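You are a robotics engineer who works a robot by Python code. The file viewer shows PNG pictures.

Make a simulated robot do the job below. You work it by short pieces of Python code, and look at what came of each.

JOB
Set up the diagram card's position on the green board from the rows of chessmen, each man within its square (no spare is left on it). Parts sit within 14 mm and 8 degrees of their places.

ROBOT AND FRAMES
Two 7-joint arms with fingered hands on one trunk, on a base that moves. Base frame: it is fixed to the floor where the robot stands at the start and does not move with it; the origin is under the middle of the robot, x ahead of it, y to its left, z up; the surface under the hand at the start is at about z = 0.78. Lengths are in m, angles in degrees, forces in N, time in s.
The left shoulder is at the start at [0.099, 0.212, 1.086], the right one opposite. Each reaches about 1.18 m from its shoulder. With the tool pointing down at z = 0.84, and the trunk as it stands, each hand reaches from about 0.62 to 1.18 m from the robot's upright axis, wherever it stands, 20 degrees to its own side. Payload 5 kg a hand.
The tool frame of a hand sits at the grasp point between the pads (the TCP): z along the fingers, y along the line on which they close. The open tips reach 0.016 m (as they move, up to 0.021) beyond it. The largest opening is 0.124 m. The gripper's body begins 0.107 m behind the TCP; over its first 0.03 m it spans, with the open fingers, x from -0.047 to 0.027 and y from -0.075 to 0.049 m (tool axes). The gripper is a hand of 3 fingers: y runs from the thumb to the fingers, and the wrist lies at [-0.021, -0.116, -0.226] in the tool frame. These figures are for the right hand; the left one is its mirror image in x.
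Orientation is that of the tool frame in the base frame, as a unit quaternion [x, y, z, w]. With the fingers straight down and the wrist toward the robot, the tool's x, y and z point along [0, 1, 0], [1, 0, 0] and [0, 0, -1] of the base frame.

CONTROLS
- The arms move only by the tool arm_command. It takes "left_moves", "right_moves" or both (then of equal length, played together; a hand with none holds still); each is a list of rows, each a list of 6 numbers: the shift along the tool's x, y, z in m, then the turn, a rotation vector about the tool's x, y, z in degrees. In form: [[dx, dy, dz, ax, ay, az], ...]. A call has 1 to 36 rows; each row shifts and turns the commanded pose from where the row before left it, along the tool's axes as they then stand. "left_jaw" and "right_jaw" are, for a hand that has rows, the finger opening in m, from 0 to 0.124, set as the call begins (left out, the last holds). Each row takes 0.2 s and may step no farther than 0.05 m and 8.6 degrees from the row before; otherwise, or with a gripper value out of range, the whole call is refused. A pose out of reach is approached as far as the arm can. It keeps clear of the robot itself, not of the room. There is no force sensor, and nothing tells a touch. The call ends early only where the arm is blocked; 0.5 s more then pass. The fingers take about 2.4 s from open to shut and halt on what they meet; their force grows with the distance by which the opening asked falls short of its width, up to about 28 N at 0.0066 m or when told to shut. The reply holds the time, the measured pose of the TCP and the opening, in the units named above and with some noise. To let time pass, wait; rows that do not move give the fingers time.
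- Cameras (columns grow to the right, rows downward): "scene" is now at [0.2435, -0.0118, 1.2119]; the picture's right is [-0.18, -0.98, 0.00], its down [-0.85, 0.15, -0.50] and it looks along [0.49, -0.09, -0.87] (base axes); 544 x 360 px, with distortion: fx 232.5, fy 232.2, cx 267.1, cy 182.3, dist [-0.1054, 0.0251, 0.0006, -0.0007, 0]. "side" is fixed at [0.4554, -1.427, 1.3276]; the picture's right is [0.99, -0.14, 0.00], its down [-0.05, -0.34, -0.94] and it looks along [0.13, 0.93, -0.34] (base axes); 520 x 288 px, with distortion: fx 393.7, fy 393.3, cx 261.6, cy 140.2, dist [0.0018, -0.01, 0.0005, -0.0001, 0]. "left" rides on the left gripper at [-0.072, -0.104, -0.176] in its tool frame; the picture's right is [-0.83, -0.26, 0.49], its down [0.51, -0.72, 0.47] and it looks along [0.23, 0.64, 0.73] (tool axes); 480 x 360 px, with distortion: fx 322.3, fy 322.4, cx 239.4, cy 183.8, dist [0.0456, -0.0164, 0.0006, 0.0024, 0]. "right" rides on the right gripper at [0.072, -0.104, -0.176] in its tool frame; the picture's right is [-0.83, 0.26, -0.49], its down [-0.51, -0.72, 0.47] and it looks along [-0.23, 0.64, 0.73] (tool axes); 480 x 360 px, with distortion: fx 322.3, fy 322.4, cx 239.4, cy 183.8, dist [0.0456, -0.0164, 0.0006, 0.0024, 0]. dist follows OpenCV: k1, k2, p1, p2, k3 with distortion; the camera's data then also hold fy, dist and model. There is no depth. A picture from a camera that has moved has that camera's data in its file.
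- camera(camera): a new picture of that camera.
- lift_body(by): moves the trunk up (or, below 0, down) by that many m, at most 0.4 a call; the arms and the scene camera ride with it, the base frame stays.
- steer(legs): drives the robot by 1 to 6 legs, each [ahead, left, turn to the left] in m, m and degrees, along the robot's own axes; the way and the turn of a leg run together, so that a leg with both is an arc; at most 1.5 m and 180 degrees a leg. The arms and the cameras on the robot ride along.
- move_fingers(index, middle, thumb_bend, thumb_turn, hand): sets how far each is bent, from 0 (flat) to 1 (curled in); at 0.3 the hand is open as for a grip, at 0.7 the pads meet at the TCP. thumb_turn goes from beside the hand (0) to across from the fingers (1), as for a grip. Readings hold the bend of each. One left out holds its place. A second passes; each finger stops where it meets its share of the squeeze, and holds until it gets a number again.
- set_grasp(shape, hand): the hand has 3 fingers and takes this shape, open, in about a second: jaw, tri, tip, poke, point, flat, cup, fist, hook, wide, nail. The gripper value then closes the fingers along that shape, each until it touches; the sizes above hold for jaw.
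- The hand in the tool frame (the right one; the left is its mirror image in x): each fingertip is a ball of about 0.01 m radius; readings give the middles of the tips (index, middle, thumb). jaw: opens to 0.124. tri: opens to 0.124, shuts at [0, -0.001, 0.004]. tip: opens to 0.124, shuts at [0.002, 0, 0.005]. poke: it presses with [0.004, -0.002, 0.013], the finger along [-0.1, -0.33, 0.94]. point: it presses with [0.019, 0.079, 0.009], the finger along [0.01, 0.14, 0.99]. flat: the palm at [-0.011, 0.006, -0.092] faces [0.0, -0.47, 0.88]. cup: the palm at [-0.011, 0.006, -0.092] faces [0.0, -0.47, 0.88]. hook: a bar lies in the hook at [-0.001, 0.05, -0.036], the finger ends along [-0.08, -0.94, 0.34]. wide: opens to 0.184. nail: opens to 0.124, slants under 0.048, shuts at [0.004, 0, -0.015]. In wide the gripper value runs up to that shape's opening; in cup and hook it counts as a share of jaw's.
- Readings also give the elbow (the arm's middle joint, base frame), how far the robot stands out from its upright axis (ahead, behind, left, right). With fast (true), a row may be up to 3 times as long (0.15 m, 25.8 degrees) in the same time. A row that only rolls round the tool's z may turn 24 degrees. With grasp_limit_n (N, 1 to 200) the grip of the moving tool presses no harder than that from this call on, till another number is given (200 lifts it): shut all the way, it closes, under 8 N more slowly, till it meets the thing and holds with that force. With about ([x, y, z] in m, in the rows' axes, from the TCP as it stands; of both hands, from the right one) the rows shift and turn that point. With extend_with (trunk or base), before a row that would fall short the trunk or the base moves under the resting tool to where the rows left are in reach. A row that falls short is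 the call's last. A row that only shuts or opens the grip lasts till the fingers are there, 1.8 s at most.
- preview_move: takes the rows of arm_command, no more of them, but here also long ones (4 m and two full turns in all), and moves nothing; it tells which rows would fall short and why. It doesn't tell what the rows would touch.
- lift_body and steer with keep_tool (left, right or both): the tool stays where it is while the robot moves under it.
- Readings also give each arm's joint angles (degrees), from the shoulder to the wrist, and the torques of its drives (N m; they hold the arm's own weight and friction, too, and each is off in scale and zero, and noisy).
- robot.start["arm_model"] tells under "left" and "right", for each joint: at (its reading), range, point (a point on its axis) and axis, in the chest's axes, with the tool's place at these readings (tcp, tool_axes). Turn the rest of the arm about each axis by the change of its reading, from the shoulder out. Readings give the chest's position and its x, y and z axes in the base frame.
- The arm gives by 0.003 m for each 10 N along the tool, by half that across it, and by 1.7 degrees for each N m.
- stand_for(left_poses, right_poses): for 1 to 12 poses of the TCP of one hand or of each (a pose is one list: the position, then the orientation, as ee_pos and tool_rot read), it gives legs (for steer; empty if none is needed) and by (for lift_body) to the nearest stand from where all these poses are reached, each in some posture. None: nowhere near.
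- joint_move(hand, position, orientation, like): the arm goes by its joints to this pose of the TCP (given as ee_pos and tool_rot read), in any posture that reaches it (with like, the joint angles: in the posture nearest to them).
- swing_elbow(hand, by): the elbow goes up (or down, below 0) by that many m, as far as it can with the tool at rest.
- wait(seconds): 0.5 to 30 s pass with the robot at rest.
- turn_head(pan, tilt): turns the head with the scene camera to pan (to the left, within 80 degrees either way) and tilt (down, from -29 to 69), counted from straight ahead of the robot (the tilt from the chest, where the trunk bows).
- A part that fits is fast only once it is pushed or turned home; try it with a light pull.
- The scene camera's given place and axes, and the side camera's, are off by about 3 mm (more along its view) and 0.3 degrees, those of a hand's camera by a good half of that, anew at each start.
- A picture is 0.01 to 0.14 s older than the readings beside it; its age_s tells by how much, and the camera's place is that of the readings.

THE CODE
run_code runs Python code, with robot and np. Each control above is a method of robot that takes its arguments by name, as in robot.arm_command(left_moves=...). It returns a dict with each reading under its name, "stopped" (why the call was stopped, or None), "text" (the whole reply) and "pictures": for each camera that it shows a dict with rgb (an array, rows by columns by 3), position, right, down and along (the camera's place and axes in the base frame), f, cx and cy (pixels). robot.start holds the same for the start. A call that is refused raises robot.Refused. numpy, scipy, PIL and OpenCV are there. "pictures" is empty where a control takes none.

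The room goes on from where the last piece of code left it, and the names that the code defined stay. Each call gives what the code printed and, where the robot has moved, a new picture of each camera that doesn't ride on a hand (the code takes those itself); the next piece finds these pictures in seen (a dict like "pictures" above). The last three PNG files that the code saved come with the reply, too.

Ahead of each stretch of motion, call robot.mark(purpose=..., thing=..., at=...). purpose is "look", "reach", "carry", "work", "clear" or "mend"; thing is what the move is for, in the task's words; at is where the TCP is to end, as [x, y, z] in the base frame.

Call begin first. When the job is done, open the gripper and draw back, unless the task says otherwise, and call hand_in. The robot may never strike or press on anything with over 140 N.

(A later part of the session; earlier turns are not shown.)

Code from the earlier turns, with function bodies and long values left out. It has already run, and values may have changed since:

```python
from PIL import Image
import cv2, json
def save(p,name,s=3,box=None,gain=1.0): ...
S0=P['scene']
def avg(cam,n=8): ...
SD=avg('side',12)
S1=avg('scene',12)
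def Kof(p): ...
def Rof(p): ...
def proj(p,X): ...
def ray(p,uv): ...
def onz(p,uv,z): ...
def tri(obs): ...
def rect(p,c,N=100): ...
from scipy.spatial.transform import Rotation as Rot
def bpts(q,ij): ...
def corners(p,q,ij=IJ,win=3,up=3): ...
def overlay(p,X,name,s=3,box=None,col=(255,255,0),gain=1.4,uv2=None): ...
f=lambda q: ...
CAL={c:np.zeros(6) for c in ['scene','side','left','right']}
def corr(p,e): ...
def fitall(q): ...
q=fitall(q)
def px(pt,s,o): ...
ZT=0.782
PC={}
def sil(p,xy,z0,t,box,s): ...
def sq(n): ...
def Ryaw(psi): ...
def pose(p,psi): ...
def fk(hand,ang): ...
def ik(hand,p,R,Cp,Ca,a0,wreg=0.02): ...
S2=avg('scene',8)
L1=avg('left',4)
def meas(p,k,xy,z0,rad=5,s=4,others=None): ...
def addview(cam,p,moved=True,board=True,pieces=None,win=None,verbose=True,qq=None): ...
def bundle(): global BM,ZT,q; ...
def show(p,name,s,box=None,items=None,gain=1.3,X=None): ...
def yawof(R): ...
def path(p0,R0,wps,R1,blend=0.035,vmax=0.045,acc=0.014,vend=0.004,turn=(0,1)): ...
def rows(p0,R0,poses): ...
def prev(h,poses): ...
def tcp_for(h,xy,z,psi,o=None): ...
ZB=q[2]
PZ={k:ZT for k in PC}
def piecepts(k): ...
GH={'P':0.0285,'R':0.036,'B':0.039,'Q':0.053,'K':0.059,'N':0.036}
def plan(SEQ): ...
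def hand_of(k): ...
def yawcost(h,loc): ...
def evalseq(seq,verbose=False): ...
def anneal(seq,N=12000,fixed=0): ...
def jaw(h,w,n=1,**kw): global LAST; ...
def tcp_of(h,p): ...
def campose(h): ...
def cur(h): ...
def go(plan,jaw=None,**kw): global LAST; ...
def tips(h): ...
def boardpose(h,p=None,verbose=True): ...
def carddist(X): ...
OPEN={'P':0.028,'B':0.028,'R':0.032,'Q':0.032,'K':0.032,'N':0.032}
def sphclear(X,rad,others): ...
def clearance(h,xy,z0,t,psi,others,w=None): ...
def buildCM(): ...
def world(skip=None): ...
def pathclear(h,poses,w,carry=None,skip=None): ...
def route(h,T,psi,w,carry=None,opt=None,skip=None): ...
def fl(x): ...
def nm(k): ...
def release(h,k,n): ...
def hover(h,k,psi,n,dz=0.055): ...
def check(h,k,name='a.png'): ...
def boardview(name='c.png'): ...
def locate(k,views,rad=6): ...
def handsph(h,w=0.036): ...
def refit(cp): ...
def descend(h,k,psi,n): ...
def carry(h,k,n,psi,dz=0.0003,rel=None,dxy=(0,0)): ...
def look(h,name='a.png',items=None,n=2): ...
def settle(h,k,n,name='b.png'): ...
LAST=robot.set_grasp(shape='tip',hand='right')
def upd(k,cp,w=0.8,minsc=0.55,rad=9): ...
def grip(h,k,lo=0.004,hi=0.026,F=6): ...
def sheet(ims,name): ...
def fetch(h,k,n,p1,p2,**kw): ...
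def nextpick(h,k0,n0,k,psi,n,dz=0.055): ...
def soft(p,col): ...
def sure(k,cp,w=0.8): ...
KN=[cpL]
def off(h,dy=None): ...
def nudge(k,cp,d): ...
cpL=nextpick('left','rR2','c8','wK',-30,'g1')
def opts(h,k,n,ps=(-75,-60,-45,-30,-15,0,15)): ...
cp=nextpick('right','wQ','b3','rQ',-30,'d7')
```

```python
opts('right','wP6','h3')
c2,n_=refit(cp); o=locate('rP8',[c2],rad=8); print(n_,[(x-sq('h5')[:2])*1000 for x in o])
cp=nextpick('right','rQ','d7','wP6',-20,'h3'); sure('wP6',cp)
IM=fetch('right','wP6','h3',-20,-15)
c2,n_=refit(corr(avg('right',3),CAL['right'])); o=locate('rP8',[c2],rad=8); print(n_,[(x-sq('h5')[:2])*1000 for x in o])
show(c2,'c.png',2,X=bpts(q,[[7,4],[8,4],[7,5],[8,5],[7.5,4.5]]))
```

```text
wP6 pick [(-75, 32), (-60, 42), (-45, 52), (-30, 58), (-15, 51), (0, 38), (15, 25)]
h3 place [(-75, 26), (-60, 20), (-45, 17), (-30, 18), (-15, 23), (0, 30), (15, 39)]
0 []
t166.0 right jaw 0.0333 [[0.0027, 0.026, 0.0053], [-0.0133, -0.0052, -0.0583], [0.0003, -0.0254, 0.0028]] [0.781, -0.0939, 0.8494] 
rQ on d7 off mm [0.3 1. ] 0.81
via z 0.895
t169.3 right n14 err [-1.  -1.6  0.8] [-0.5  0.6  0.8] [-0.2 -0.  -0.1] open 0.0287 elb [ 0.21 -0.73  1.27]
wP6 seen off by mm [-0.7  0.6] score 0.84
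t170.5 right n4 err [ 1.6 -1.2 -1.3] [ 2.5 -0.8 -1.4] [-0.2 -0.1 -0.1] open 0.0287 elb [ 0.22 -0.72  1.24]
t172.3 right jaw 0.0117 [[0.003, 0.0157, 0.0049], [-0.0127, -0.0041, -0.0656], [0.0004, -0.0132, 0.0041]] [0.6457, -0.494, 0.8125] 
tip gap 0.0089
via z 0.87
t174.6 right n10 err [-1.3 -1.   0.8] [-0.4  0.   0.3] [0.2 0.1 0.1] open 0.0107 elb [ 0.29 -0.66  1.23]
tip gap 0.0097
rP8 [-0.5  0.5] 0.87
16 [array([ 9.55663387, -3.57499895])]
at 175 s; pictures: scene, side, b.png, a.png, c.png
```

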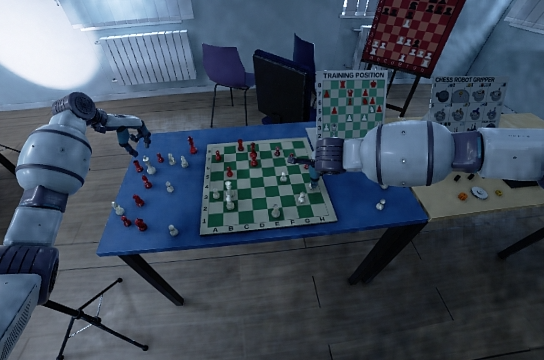

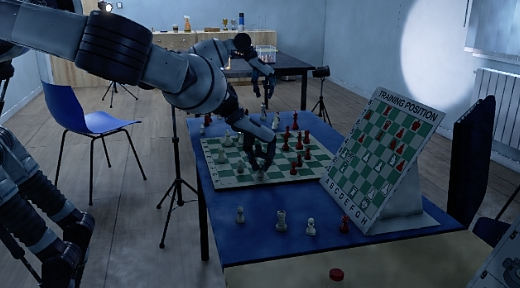

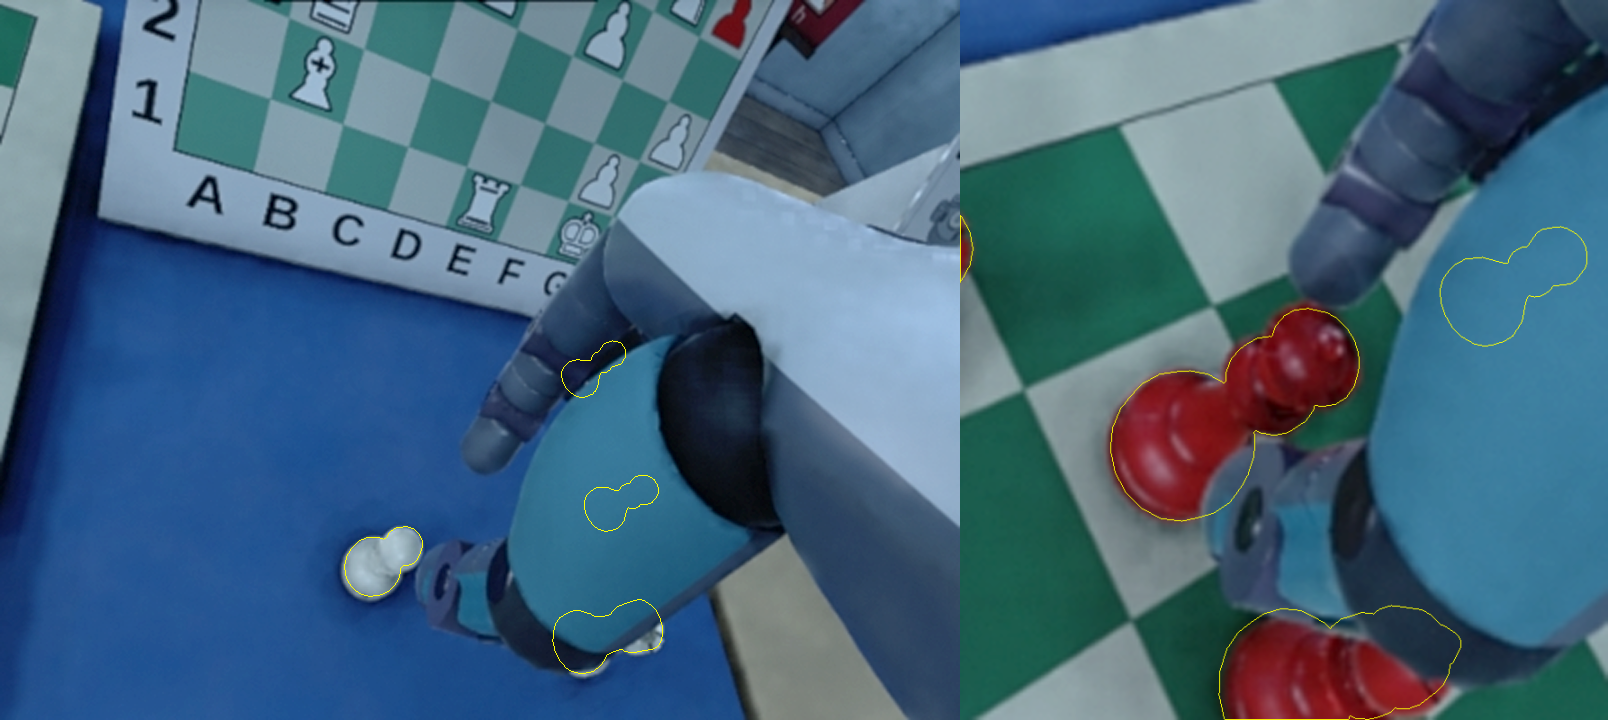

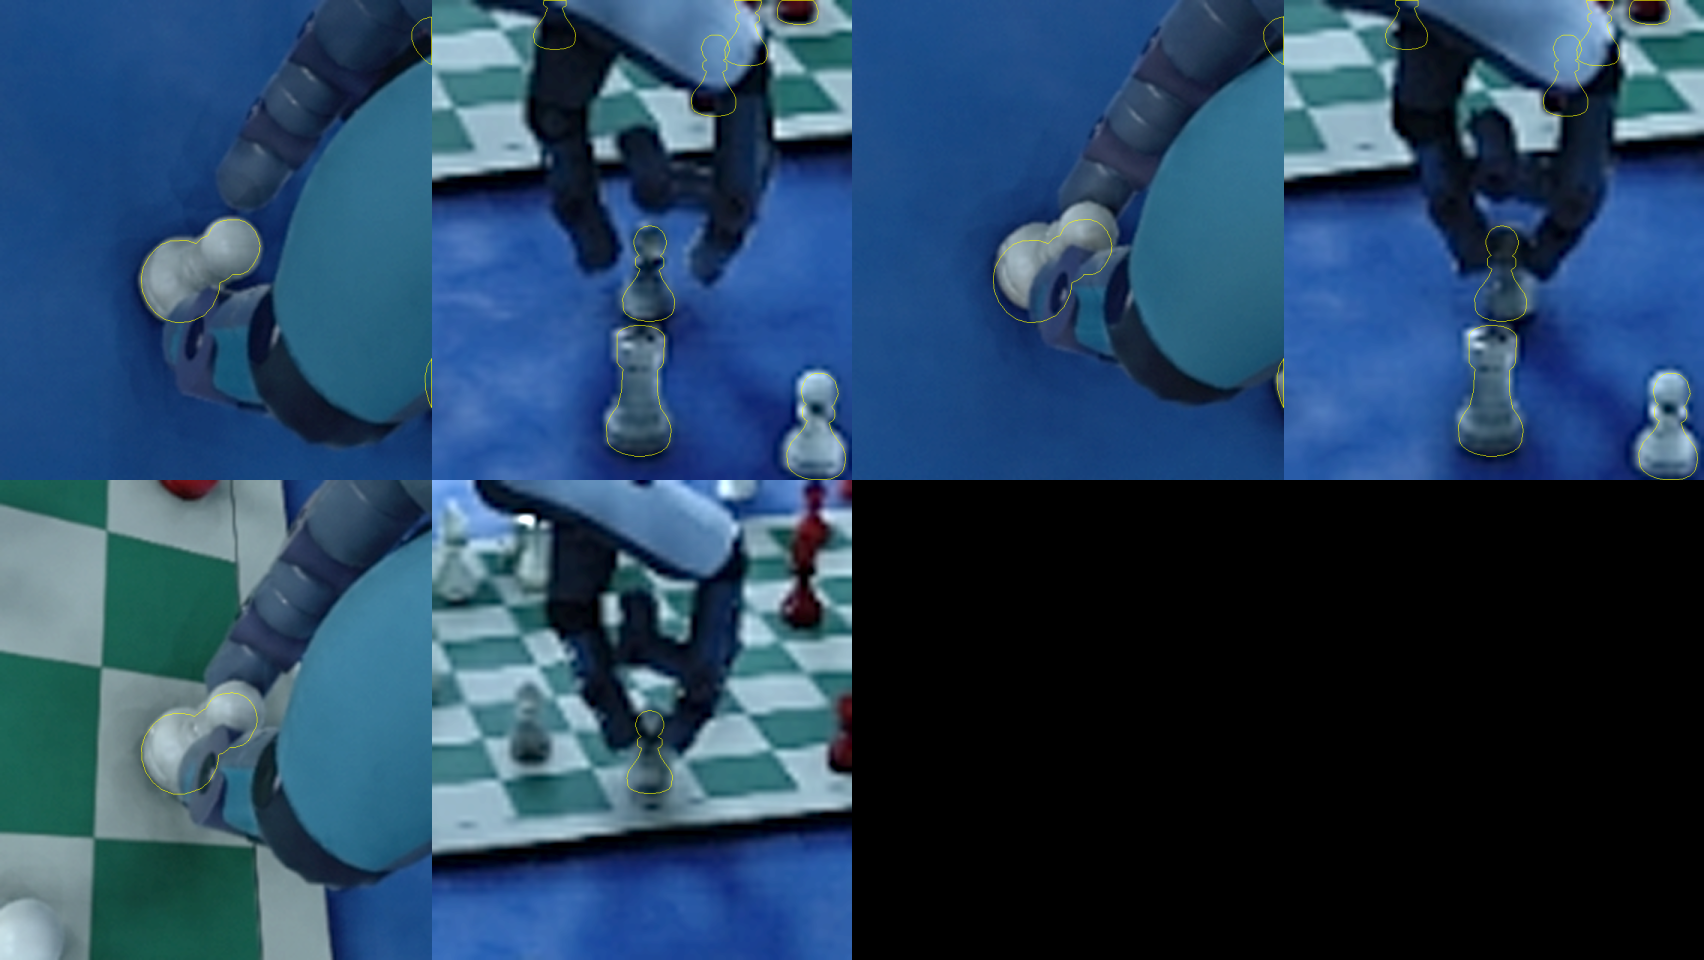

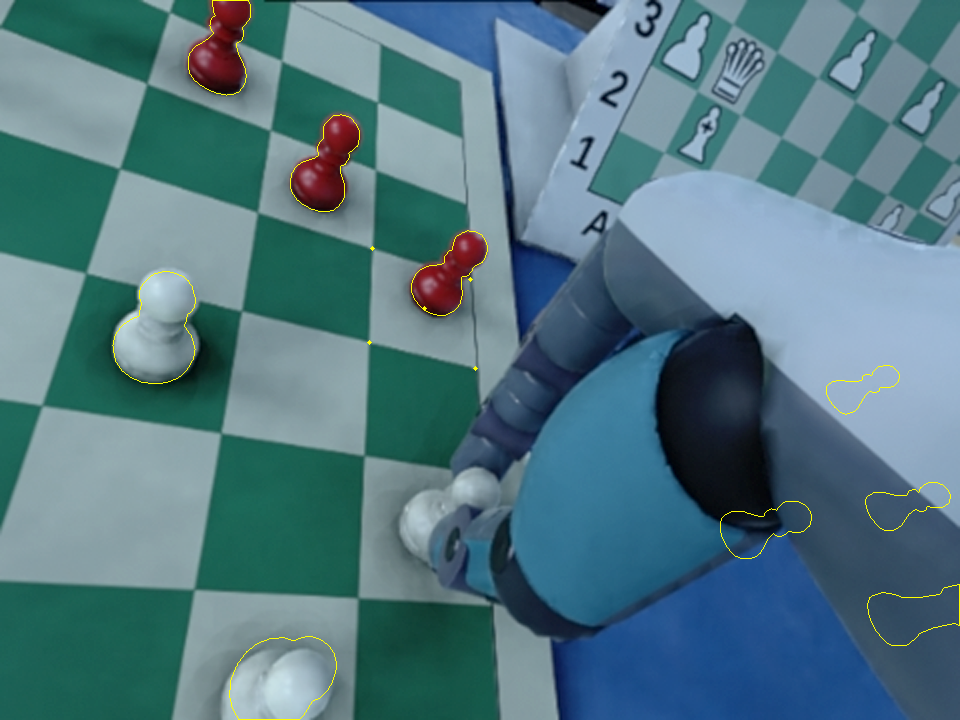

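```python
PC['rP8']=sq('h5')[:2]+[0.0098,-0.0038]
PARK=np.array([0.46,-0.64,1.02])
p0,_R=cur('right'); print(prev('right',[(p0+[0,0,0.1],-15),(PARK,-15)]))
release('right','wP6','h3'); settle('right','wP6','h3')
robot.mark(purpose='clear',thing='white pawn on h3',at=fl(PARK))
p0,_R=cur('right'); go({'right':([p0+[0,0,0.12],PARK],-15,dict(blend=0.05,vend=0.01))})
print(LAST['left_joint angles'],LAST['left_elbow'])
# predict the left elbow on the way to g1 by least-motion steps
Cp=np.array(LAST['chest position']); Ca=np.array(LAST['chest axes']).T
def follow(h,a,poses):
    a=np.array(a,float); out=[]
    for p,R in poses:
        pc=Ca.T@(p-Cp); Rc=Ca.T@R
        for it in range(3):
            t,Rr,_=fk(h,a); e=np.r_[pc-t,Rot.from_matrix(Rc@Rr.T).as_rotvec()]
            J=np.zeros((6,7))
            for j in range(7):
                b=a.copy(); b[j]+=0.1; t2,R2,_=fk(h,b); J[:,j]=np.r_[t2-t,Rot.from_matrix(R2@Rr.T).as_rotvec()]/0.1
            a=a+np.linalg.pinv(J)@e
        pts=fk(h,a)[2]@Ca.T+Cp; out.append((a.copy(),pts[3],pts[5]))
    return out
p0,R0=cur('left')
for psi in [-30,-60]:
  T=tcp_for('left',sq('g1'),ZB+0.064,psi)
  o=follow('left',LAST['left_joint angles'],path(p0,R0,[np.r_[p0[:2],0.94],np.r_[T[:2],0.94],T],Ryaw(psi)))
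  for a,e,w in o[::4]+o[-1:]: print(a.round(0),e.round(2),w.round(2))
opts('left','wK','g1')
```

```text
every row is in reach
right fingertips at the last pose, as now bent (base frame): [[0.477, -0.641, 1.016], [0.454, -0.652, 1.092], [0.447, -0.636, 1.018]]
t176.1 right jaw 0.0276 [[0.0007, 0.0239, 0.0055], [-0.0126, -0.0038, -0.0602], [-0.001, -0.025, 0.0026]] [0.6042, -0.3148, 0.8266] 
t179.4 right n14 err [0.1 0.1 1. ] [0.5 1.3 1.4] [0.1 0.  0.1] open 0.0277 elb [-0.05 -0.83  1.28]
[62.2, 36.7, -9.3, 71.6, 56.3, -77.8, -32.7] [0.1936, 0.3517, 1.009]
[ 63.  37.  -9.  72.  56. -79. -32.] [0.2  0.36 1.01] [0.62 0.4  1.14]
[ 58.  34. -12.  91.  51. -83. -16.] [0.18 0.34 0.98] [0.58 0.28 1.17]
[ 55.  27. -19. 106.  41. -88.   0.] [0.18 0.28 0.94] [0.52 0.11 1.17]
[ 55.  16. -31. 113.  28. -93.  13.] [0.19 0.19 0.91] [ 0.46 -0.06  1.17]
[ 54.   7. -42. 111.  16. -92.  21.] [0.19 0.1  0.89] [ 0.41 -0.2   1.13]
[ 51.   8. -43. 109.  14. -87.  20.] [0.17 0.11 0.88] [ 0.41 -0.2   1.08]
[ 63.  37.  -9.  72.  57. -79. -33.] [0.2  0.36 1.01] [0.62 0.4  1.14]
[ 59.  34. -12.  89.  56. -84. -23.] [0.18 0.34 0.98] [0.58 0.29 1.17]
[ 56.  28. -19. 103.  51. -87. -14.] [0.19 0.29 0.95] [0.54 0.13 1.17]
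[ 57.  18. -30. 109.  44. -90.  -7.] [0.21 0.2  0.92] [ 0.49 -0.03  1.17]
[ 56.   9. -40. 107.  37. -87.  -5.] [0.21 0.13 0.9 ] [ 0.46 -0.16  1.13]
[ 54.  10. -41. 104.  37. -83.  -9.] [0.19 0.13 0.89] [ 0.46 -0.16  1.08]
wK pick [(-75, 12), (-60, 17), (-45, 23), (-30, 29), (-15, 26), (0, 28), (15, 31)]
g1 place [(-75, 40), (-60, 35), (-45, 29), (-30, 24), (-15, 20), (0, 18), (15, 17)]
at 179 s; pictures: scene, side, b.png
```

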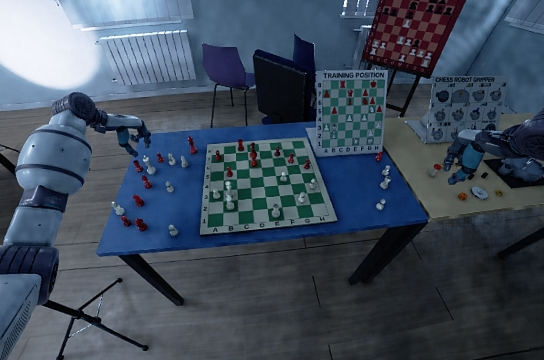

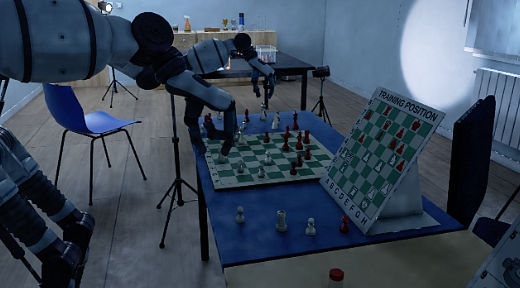

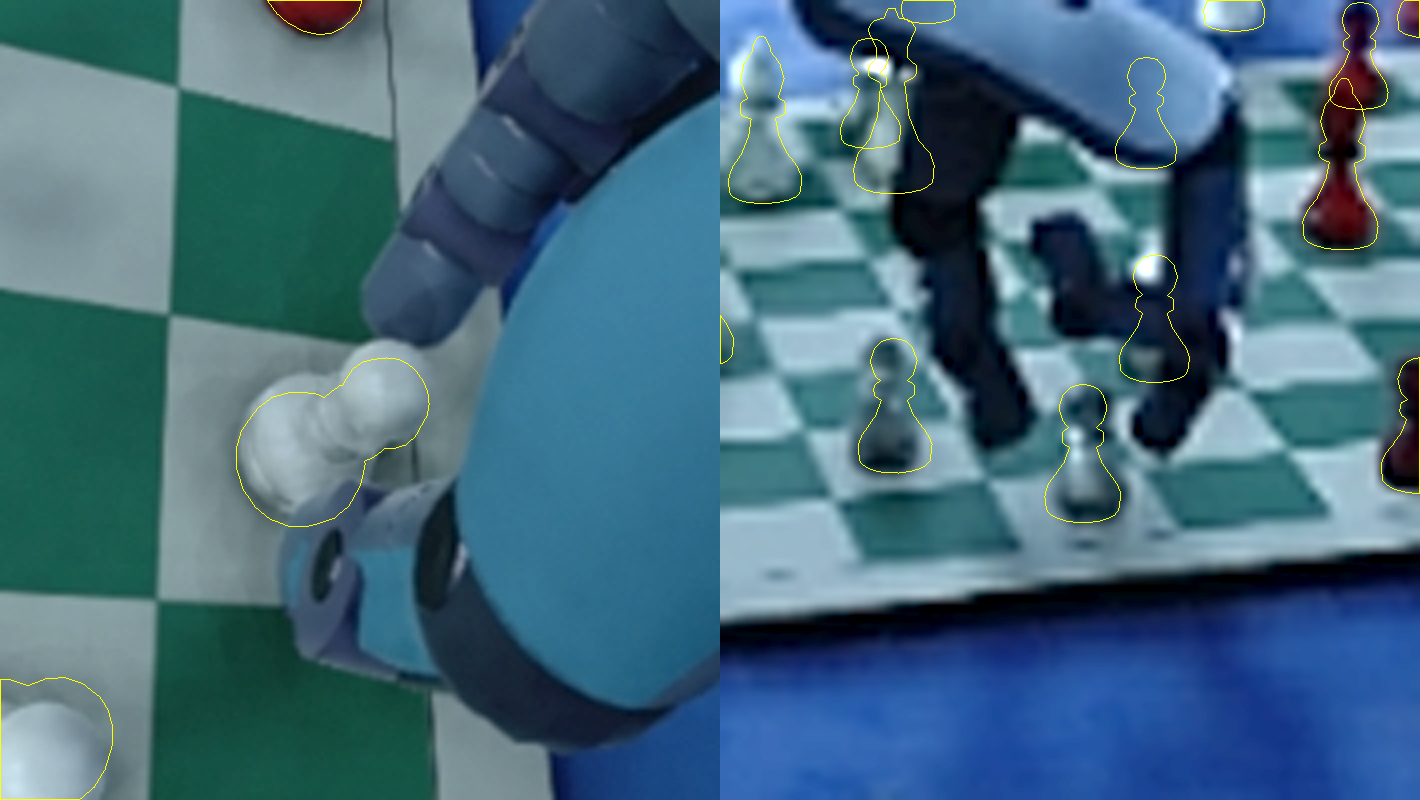

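```python
PC['wP6']=PC['wP6']+[0.003,0]; PC['wP7']=PC['wP7']+[-0.003,0.0015]
xy,sc,cpL=check('left','wK',None); show(cpL,'c.png',6,(230,110,400,330))
print(prev('left',[(np.r_[cur('left')[0][:2],0.94],-30),(np.r_[sq('g1')[:2],0.94],-45),(np.r_[sq('g1')[:2],0.855],-45)]))
IM=fetch('left','wK','g1',-30,-45)
```

```text
wK seen off by mm [-0.   0.8] score 0.69
every row is in reach
left fingertips at the last pose, as now bent (base frame): [[0.521, -0.294, 0.85], [0.51, -0.263, 0.912], [0.484, -0.256, 0.851]]
t180.7 left n4 err [ 0.2  1.2 -1. ] [-0.5  0.7 -0.7] [0.1 0.  0. ] open 0.0341 elb [0.19 0.34 0.99]
t182.2 left jaw 0.0142 [[-0.0023, 0.0165, 0.0052], [0.0136, -0.0045, -0.0615], [-0.0003, -0.0147, 0.0036]] [0.7074, 0.3293, 0.8433] 
tip gap 0.0112
via z 0.959
t187.1 left n23 err [ 2.2 -2.4  2.6] [ 0.3 -2.   2.3] [-0.2  0.1  0.2] open 0.0118 elb [0.21 0.16 0.9 ]
tip gap 0.0112
at 187 s; pictures: scene, side, c.png, a.png
```

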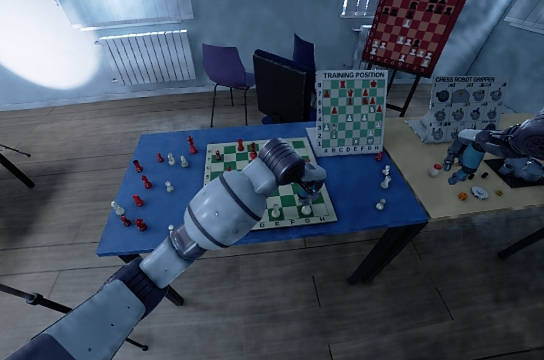

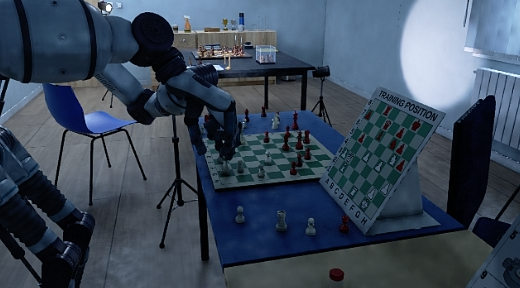

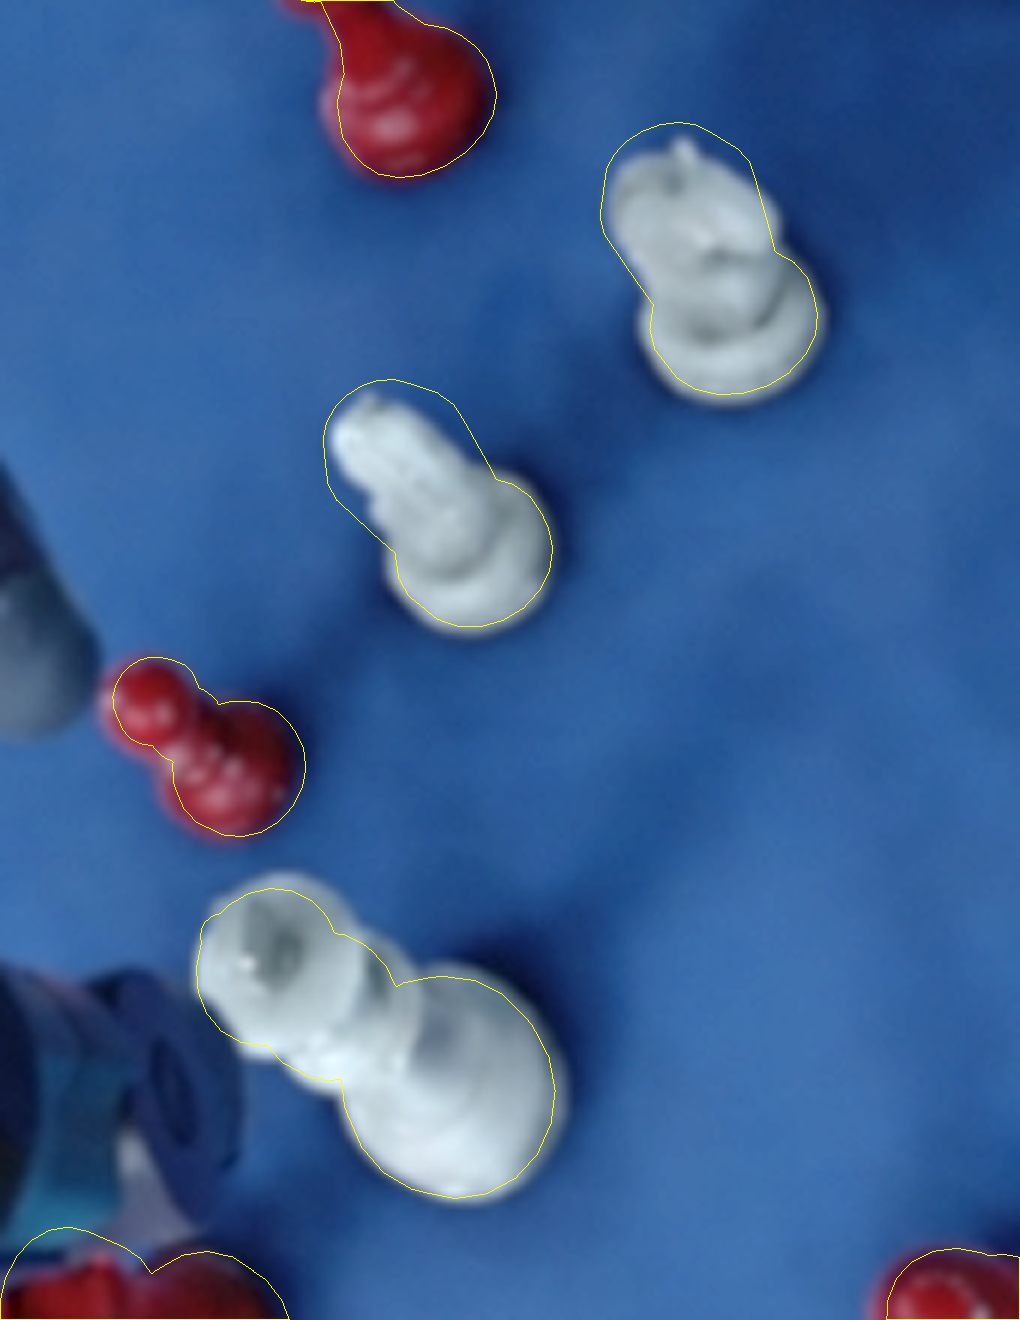

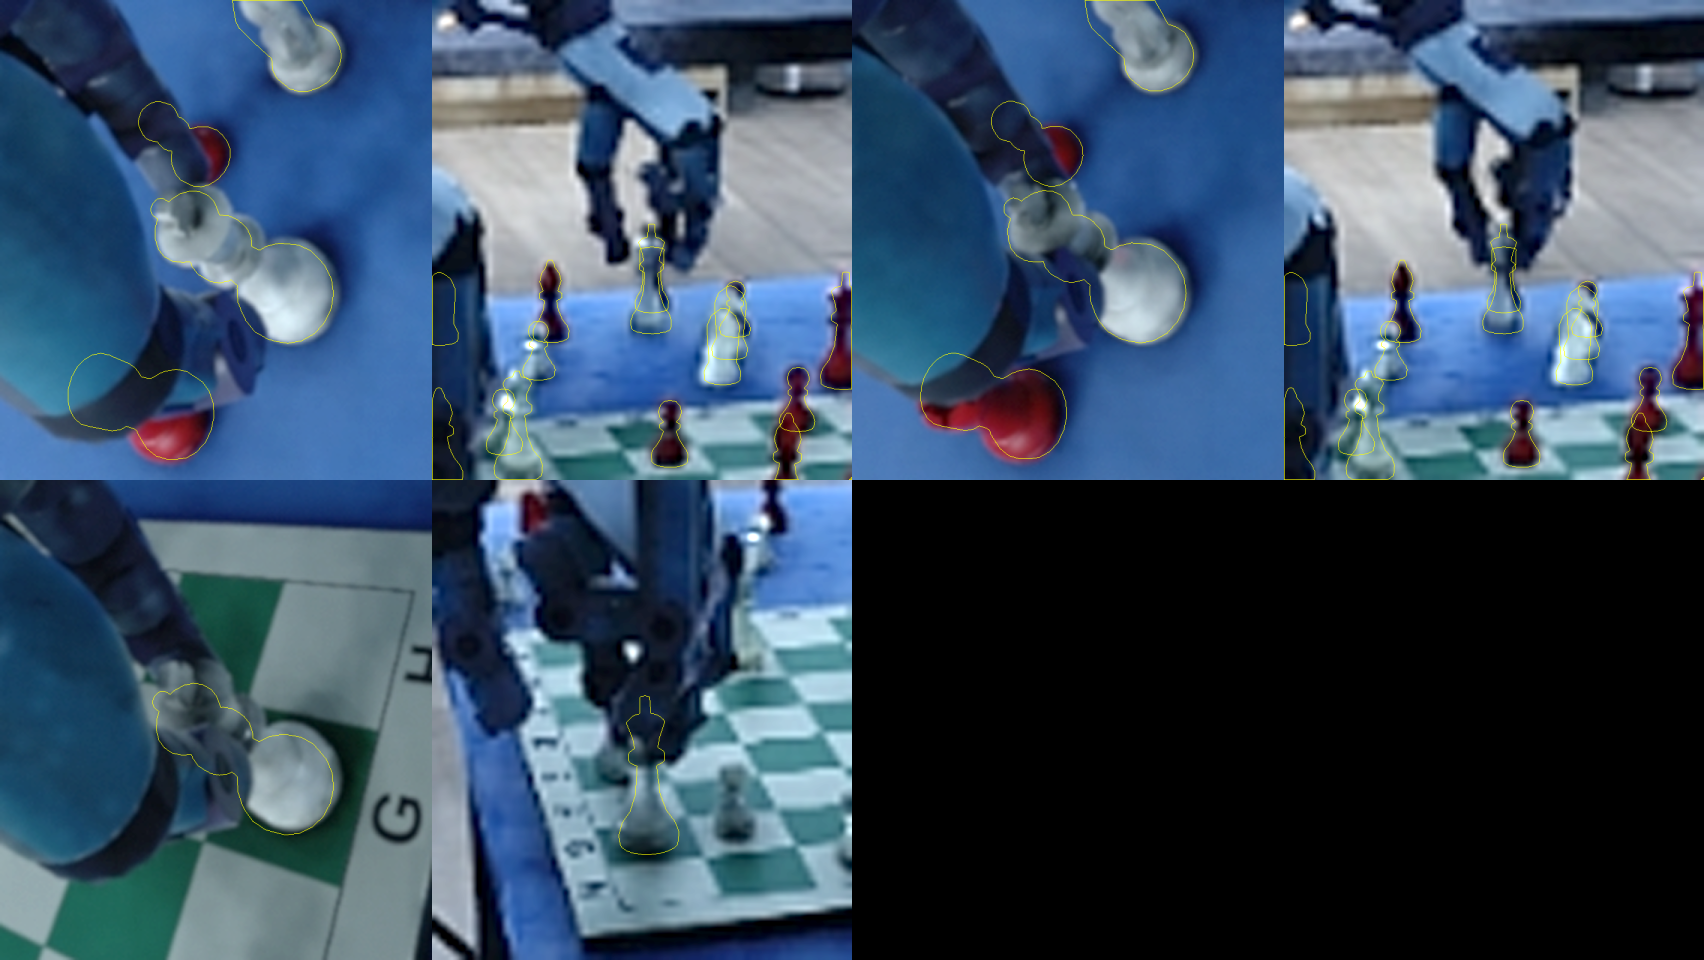

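```python
_c=boardpose('left'); print('aim z',ZB+0.064)
KN.append(cpL)
def topview(cp,k,z,half=0.03,n=300):
    g=np.linspace(half,-half,n); X,Y=np.meshgrid(g,g,indexing='ij')
    U=proj(cp,np.c_[PC[k][0]+X.ravel(),PC[k][1]+Y.ravel(),np.full(n*n,ZT+z)]).astype(np.float32)
    im=cv2.remap(cp['rgb'],U[:,0].reshape(n,n),U[:,1].reshape(n,n),cv2.INTER_CUBIC)
    im=(255*np.clip((im/255.*1.3),0,1)**1.0).astype(np.uint8)
    cv2.drawMarker(im,(n//2,n//2),(255,255,0),cv2.MARKER_CROSS,12,1)
    d=cp['position'][:2]-PC[k]; d/=np.linalg.norm(d); cv2.line(im,(n//2-int(120*d[1]),n//2-int(120*d[0])),(n//2-int(148*d[1]),n//2-int(148*d[0])),(0,255,0),2)
    return im
cS0=corr(S0,CAL['scene']); cS1=corr(S1,CAL['scene']); cL1=corr(L1,CAL['left']); cS4=corr(avg('scene',10),CAL['scene'])
Image.fromarray(np.vstack([np.hstack([topview(c,k,0.04) for c in [cS0,cS1,cL1,KN[0],cpL]]) for k in ['wN1','wN2']]+[np.hstack([topview(c,k,0.04) for c in [cS0,corr(S2,CAL['scene']),cS4,KN[0],cpL]]) for k in ['rN1','rN2']])).save('a.png')
s=avg('side',12); save(SD,'b.png',16,(205,105,290,145),gain=1.5)
```

```text
corners 5 tcp by reading [ 0.5011 -0.2735  0.8582] by board [ 0.501  -0.2736  0.8572] rms 0.2
aim z 0.855657875118111
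at 187 s; pictures: a.png, b.png
```

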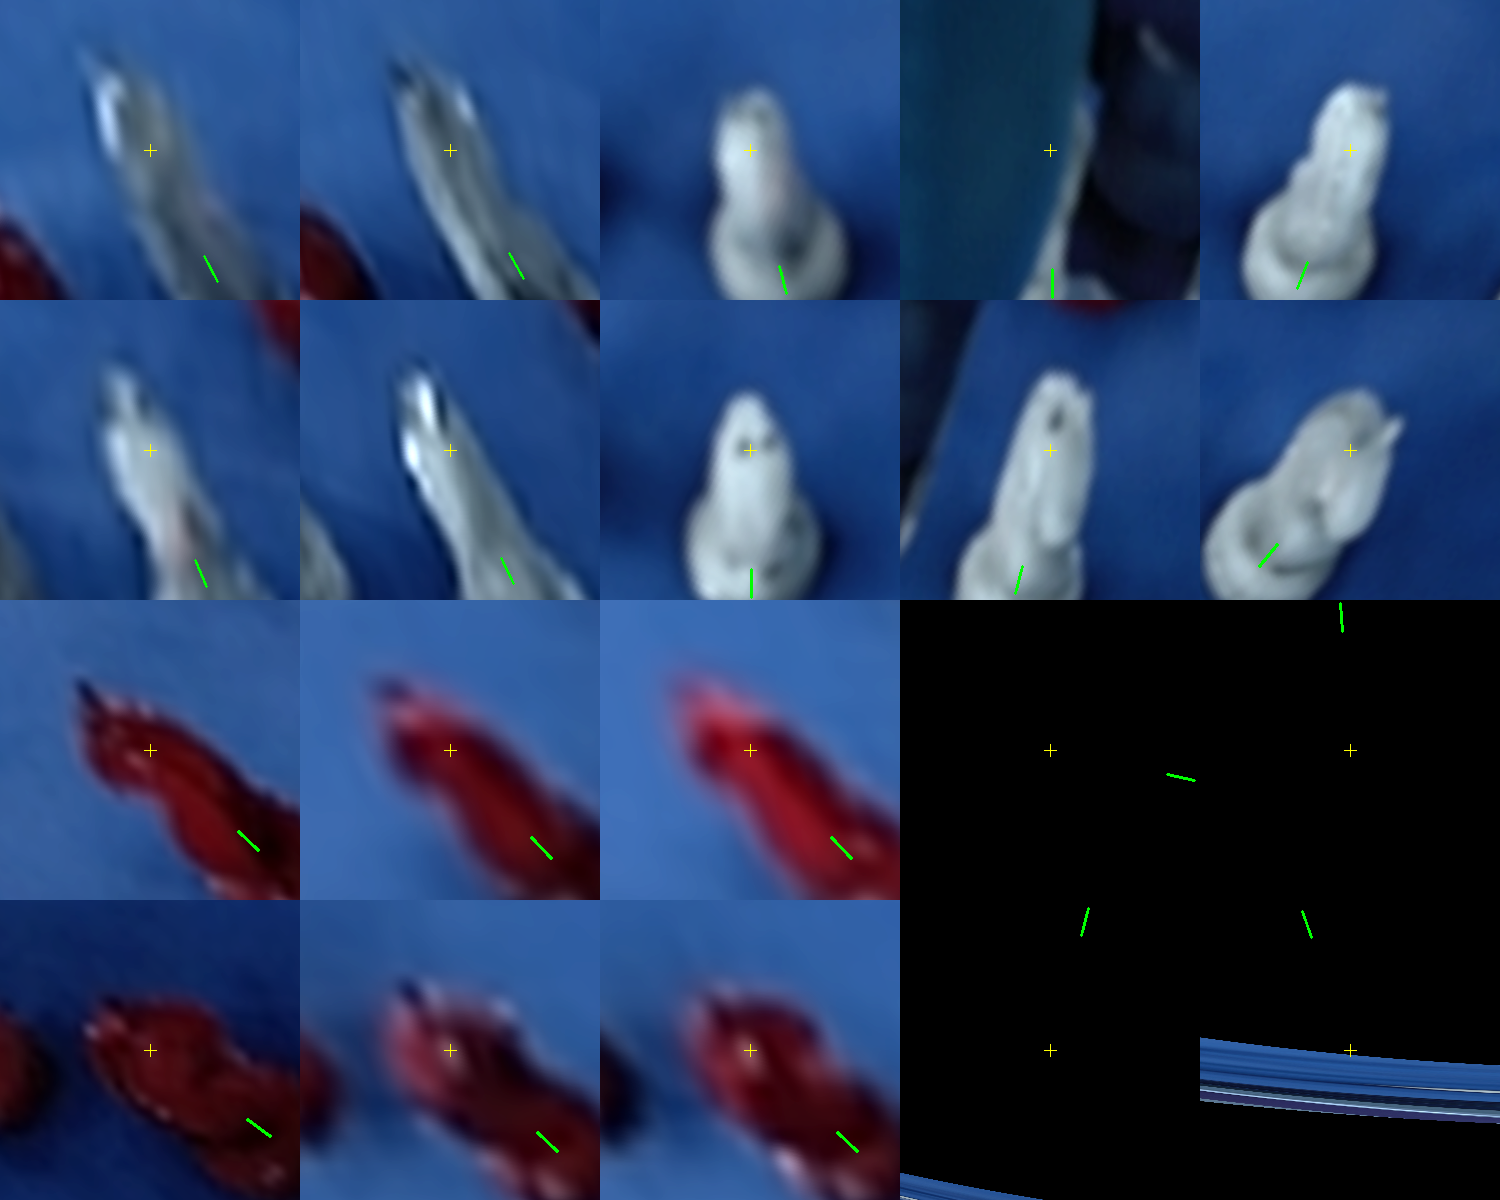

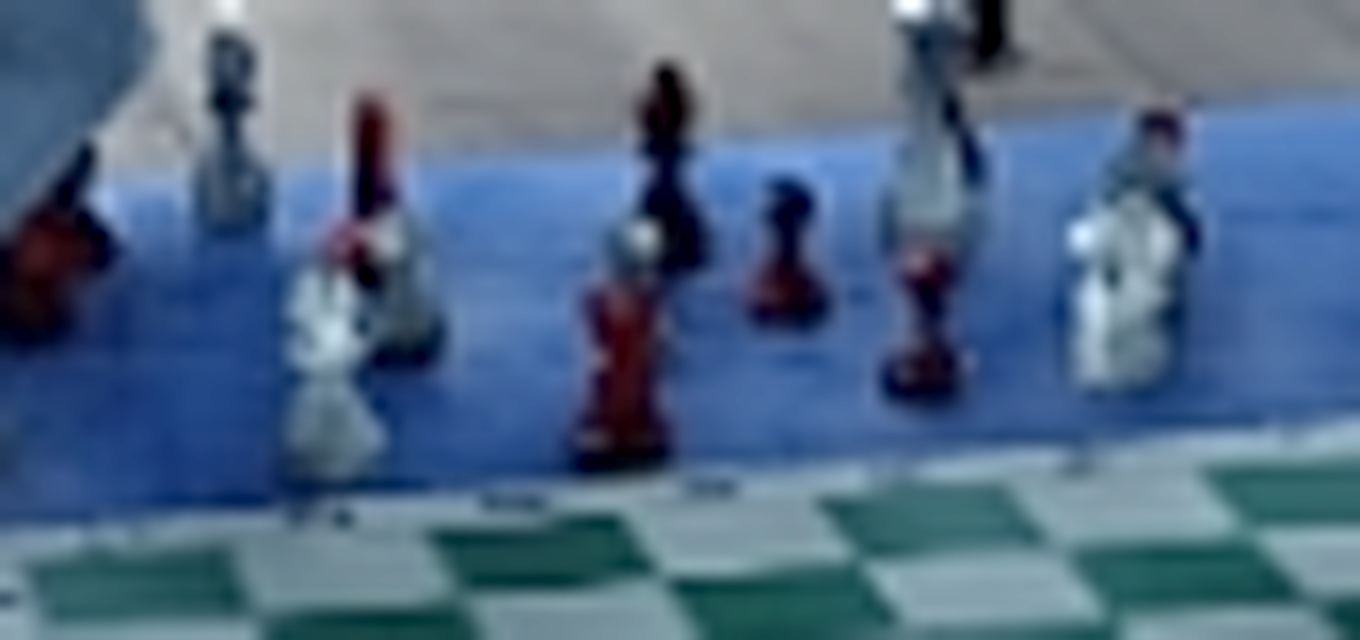

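```python
GH['N']=0.039; OPEN['N']=0.026
opts('left','wP1','d4')
cpL=nextpick('left','wK','g1','wP1',-45,'d4'); sure('wP1',cpL); KN.append(cpL)
IM=fetch('left','wP1','d4',-45,-45)
ps=(-105,-95,-84,-75,-60,-45,-30,-15,0,6,15)
for k,n in [('wN1','g5'),('wN2','g5'),('rN1','f6'),('rN2','f6'),('rK','g8')]: opts('left',k,n,ps)
```

```text
wP1 pick [(-75, 39), (-60, 46), (-45, 50), (-30, 54), (-15, 60), (0, 59), (15, 51)]
d4 place [(-75, 39), (-60, 41), (-45, 48), (-30, 44), (-15, 43), (0, 36), (15, 31)]
t188.8 left jaw 0.0314 [[-0.0018, 0.0253, 0.0046], [0.0127, -0.0052, -0.058], [0.0005, -0.0271, 0.0034]] [0.5036, -0.2736, 0.8588] 
via z 0.912
t192.6 left n17 err [ 1.1 -1.1  0.3] [ 0.1 -0.7 -0.5] [0.1 0.1 0.2] open 0.0287 elb [0.12 0.41 1.  ]
wP1 seen off by mm [0.3 0.5] score 0.78
t193.9 left n4 err [ 1.1 -0.8 -0.1] [0.3 0.4 1.3] [0.2 0.1 0.2] open 0.0287 elb [0.11 0.4  0.98]
t195.3 left jaw 0.011 [[-0.0024, 0.0128, 0.005], [0.0131, -0.004, -0.0601], [-0.0003, -0.0177, 0.0028]] [0.6106, 0.2205, 0.8139] 
tip gap 0.0105
via z 0.87
t198.6 left n14 err [1.1 0.2 0.1] [-0.4 -0.4  0.4] [0.2 0.  0.2] open 0.0 elb [0.21 0.23 0.94]
tip gap -0.0043
wN1 pick [(-105, 0), (-95, 0), (-84, 2), (-75, 6), (-60, 14), (-45, 23), (-30, 31), (-15, 37), (0, 33), (6, 30), (15, 26)]
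g5 place [(-105, 18), (-95, 13), (-84, 9), (-75, 7), (-60, 7), (-45, 12), (-30, 17), (-15, 10), (0, 4), (6, 2), (15, 1)]
wN2 pick [(-105, 3), (-95, 3), (-84, 6), (-75, 9), (-60, 16), (-45, 23), (-30, 27), (-15, 19), (0, 16), (6, 17), (15, 21)]
g5 place [(-105, 18), (-95, 13), (-84, 9), (-75, 7), (-60, 7), (-45, 12), (-30, 17), (-15, 10), (0, 4), (6, 2), (15, 1)]
rN1 pick [(-105, 36), (-95, 30), (-84, 24), (-75, 21), (-60, 18), (-45, 19), (-30, 23), (-15, 30), (0, 26), (6, 24), (15, 25)]
f6 place [(-105, 7), (-95, 3), (-84, 1), (-75, 1), (-60, 6), (-45, 13), (-30, 15), (-15, 8), (0, 3), (6, 1), (15, 0)]
rN2 pick [(-105, 15), (-95, 15), (-84, 17), (-75, 20), (-60, 26), (-45, 33), (-30, 39), (-15, 44), (0, 43), (6, 41), (15, 37)]
f6 place [(-105, 7), (-95, 3), (-84, 1), (-75, 1), (-60, 6), (-45, 13), (-30, 15), (-15, 8), (0, 3), (6, 1), (15, 0)]
rK pick [(-105, 66), (-95, 64), (-84, 59), (-75, 54), (-60, 50), (-45, 43), (-30, 37), (-15, 35), (0, 35), (6, 37), (15, 39)]
g8 place [(-105, 56), (-95, 51), (-84, 46), (-75, 43), (-60, 38), (-45, 35), (-30, 34), (-15, 36), (0, 41), (6, 43), (15, 46)]
at 199 s; pictures: scene, side, b.png, a.png
```

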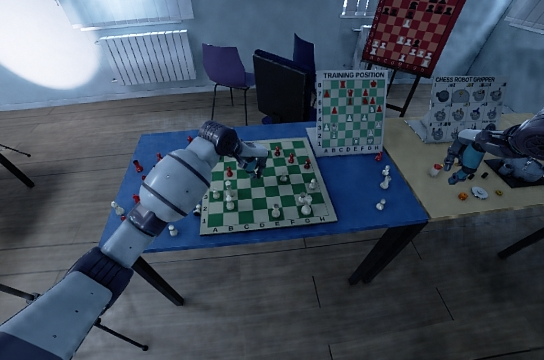

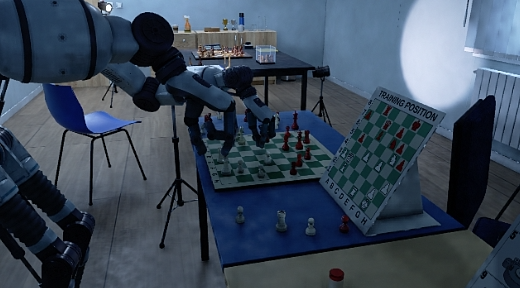

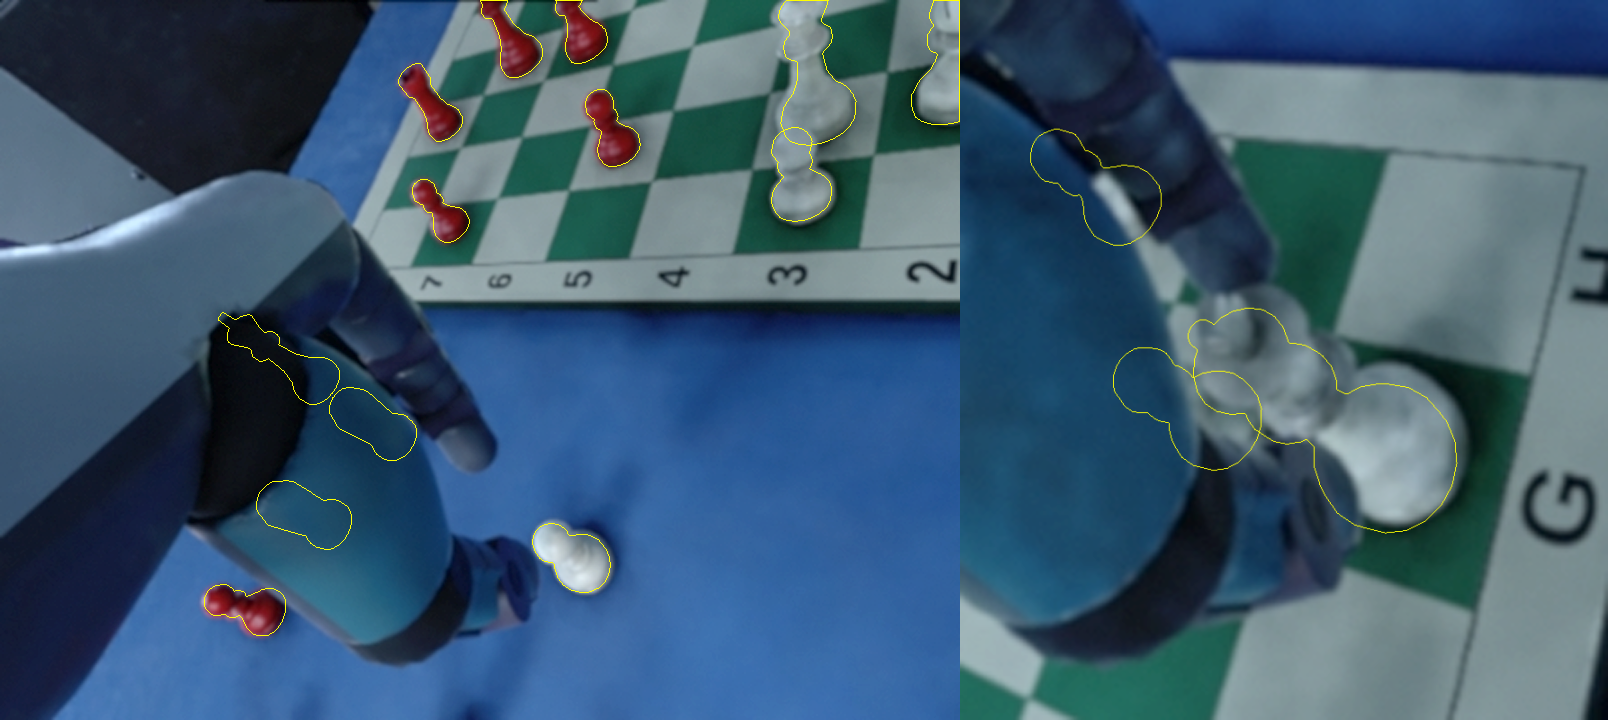

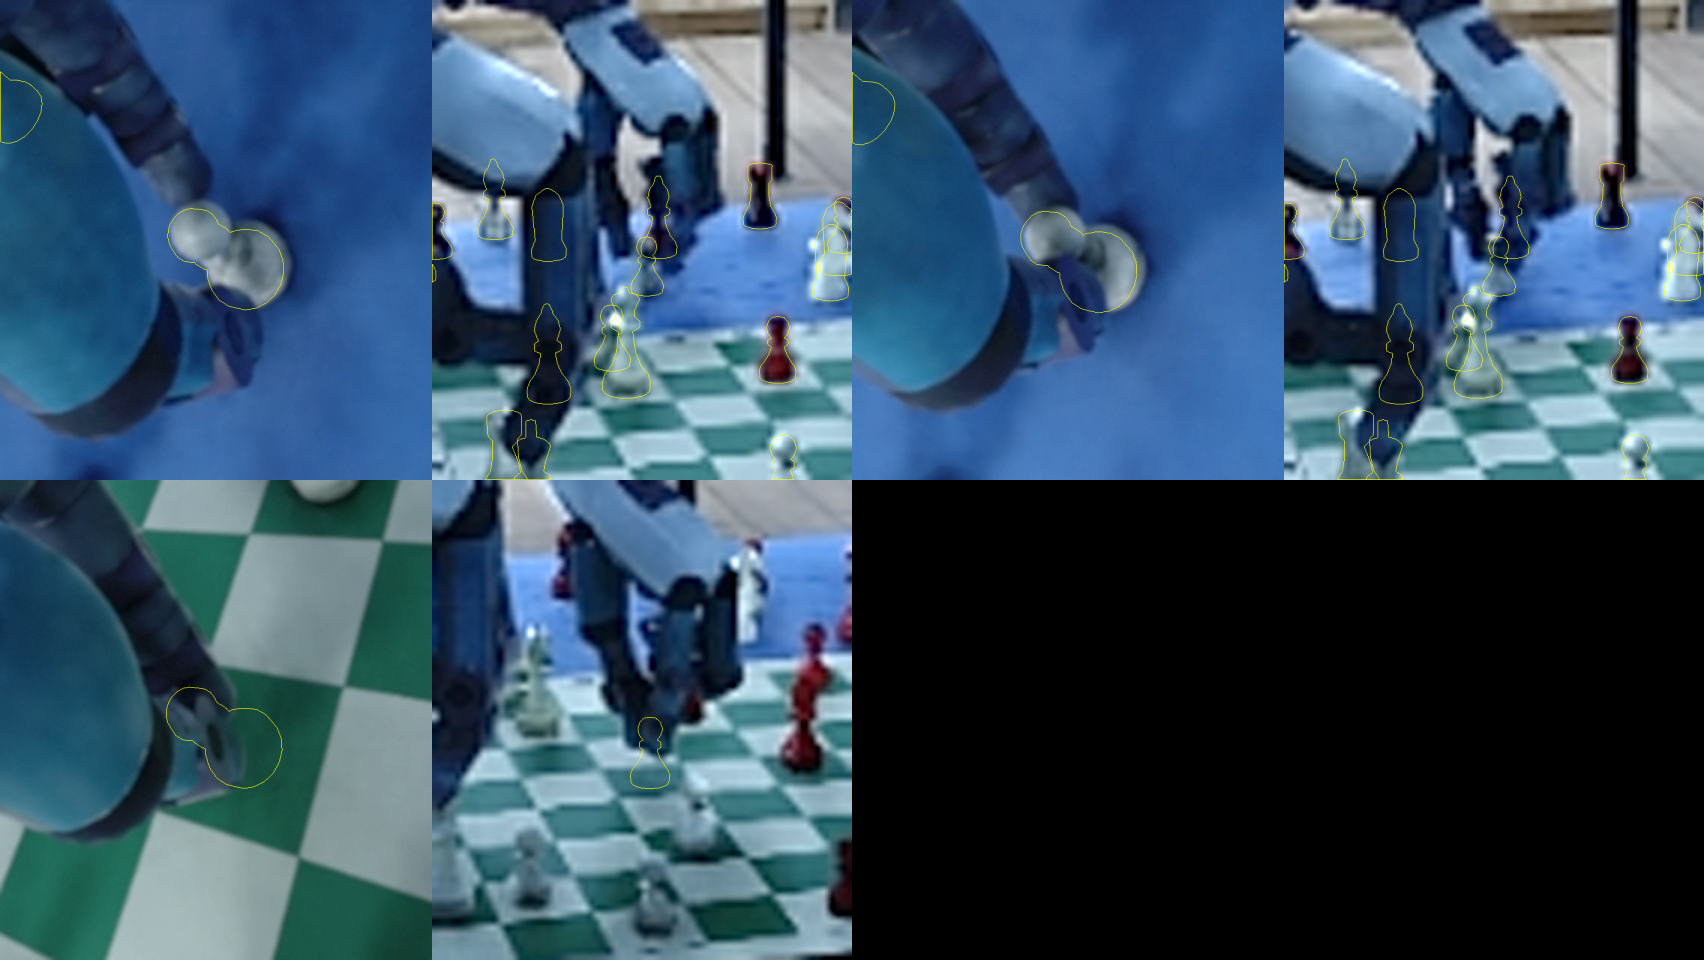

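```python
cS=corr(avg('scene',8),CAL['scene']); cD=corr(avg('side',8),CAL['side']); cl=corr(avg('left',2),CAL['left'])
show(cS,'a.png',5,(90,110,420,290)); show(cD,'b.png',8,(180,85,350,200),gain=1.7); show(cl,'c.png',2)
print(LAST['text'])
```

```text
t: 198.6
left_ee_pos: [0.6348, -0.1058, 0.8256]
left_tool_rot: [0.923, 0.384, 0.0, -0.001]
left_opening: 0.0
left_shape: tip
left_bend: [0.67, 0.93, 0.7, 1.0]
left_fingertips: [[-0.0031, 0.0072, 0.0049], [0.0131, -0.0035, -0.0573], [-0.0007, -0.0085, 0.0037]]
left_joint angles: [59.5, 22.3, -37.6, 92.2, 44.0, -71.7, -7.2]
left_joint torques: [28.82, 5.09, 11.83, 8.6, 0.18, 1.1, -0.71]
left_elbow: [0.2142, 0.2331, 0.9378]
right_ee_pos: [0.4602, -0.6403, 1.0206]
right_tool_rot: [0.793, 0.61, 0.001, -0.001]
right_opening: 0.0277
right_shape: tip
right_bend: [0.6, 0.93, 0.61, 1.0]
right_fingertips: [[0.0007, 0.0239, 0.0055], [-0.0116, -0.0042, -0.056], [-0.001, -0.025, 0.0026]]
right_joint angles: [123.2, 91.1, -105.1, 122.5, -122.4, 61.9, -124.9]
right_joint torques: [20.54, -5.94, 15.9, 1.34, -0.78, -1.15, 0.48]
right_elbow: [-0.0498, -0.8296, 1.2784]
left joints allow a turn about the tool's z of: [170.0, -140.0]
trunk travel left (down, up): [-0.475, 0.089]
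robot x, y, heading: [-0.1354, -0.1385, -0.2]
stands out: [0.829, 0.26, 0.467, 0.77]
chest position: [-0.0963, -0.1406, 1.292]
chest axes: [[0.9205, -0.0012, -0.3907], [0.0013, 1.0, 0.0], [0.3907, -0.0005, 0.9205]]
head pan, tilt: [0.1, 48.0]
at 199 s; pictures: a.png, b.png, c.png
```

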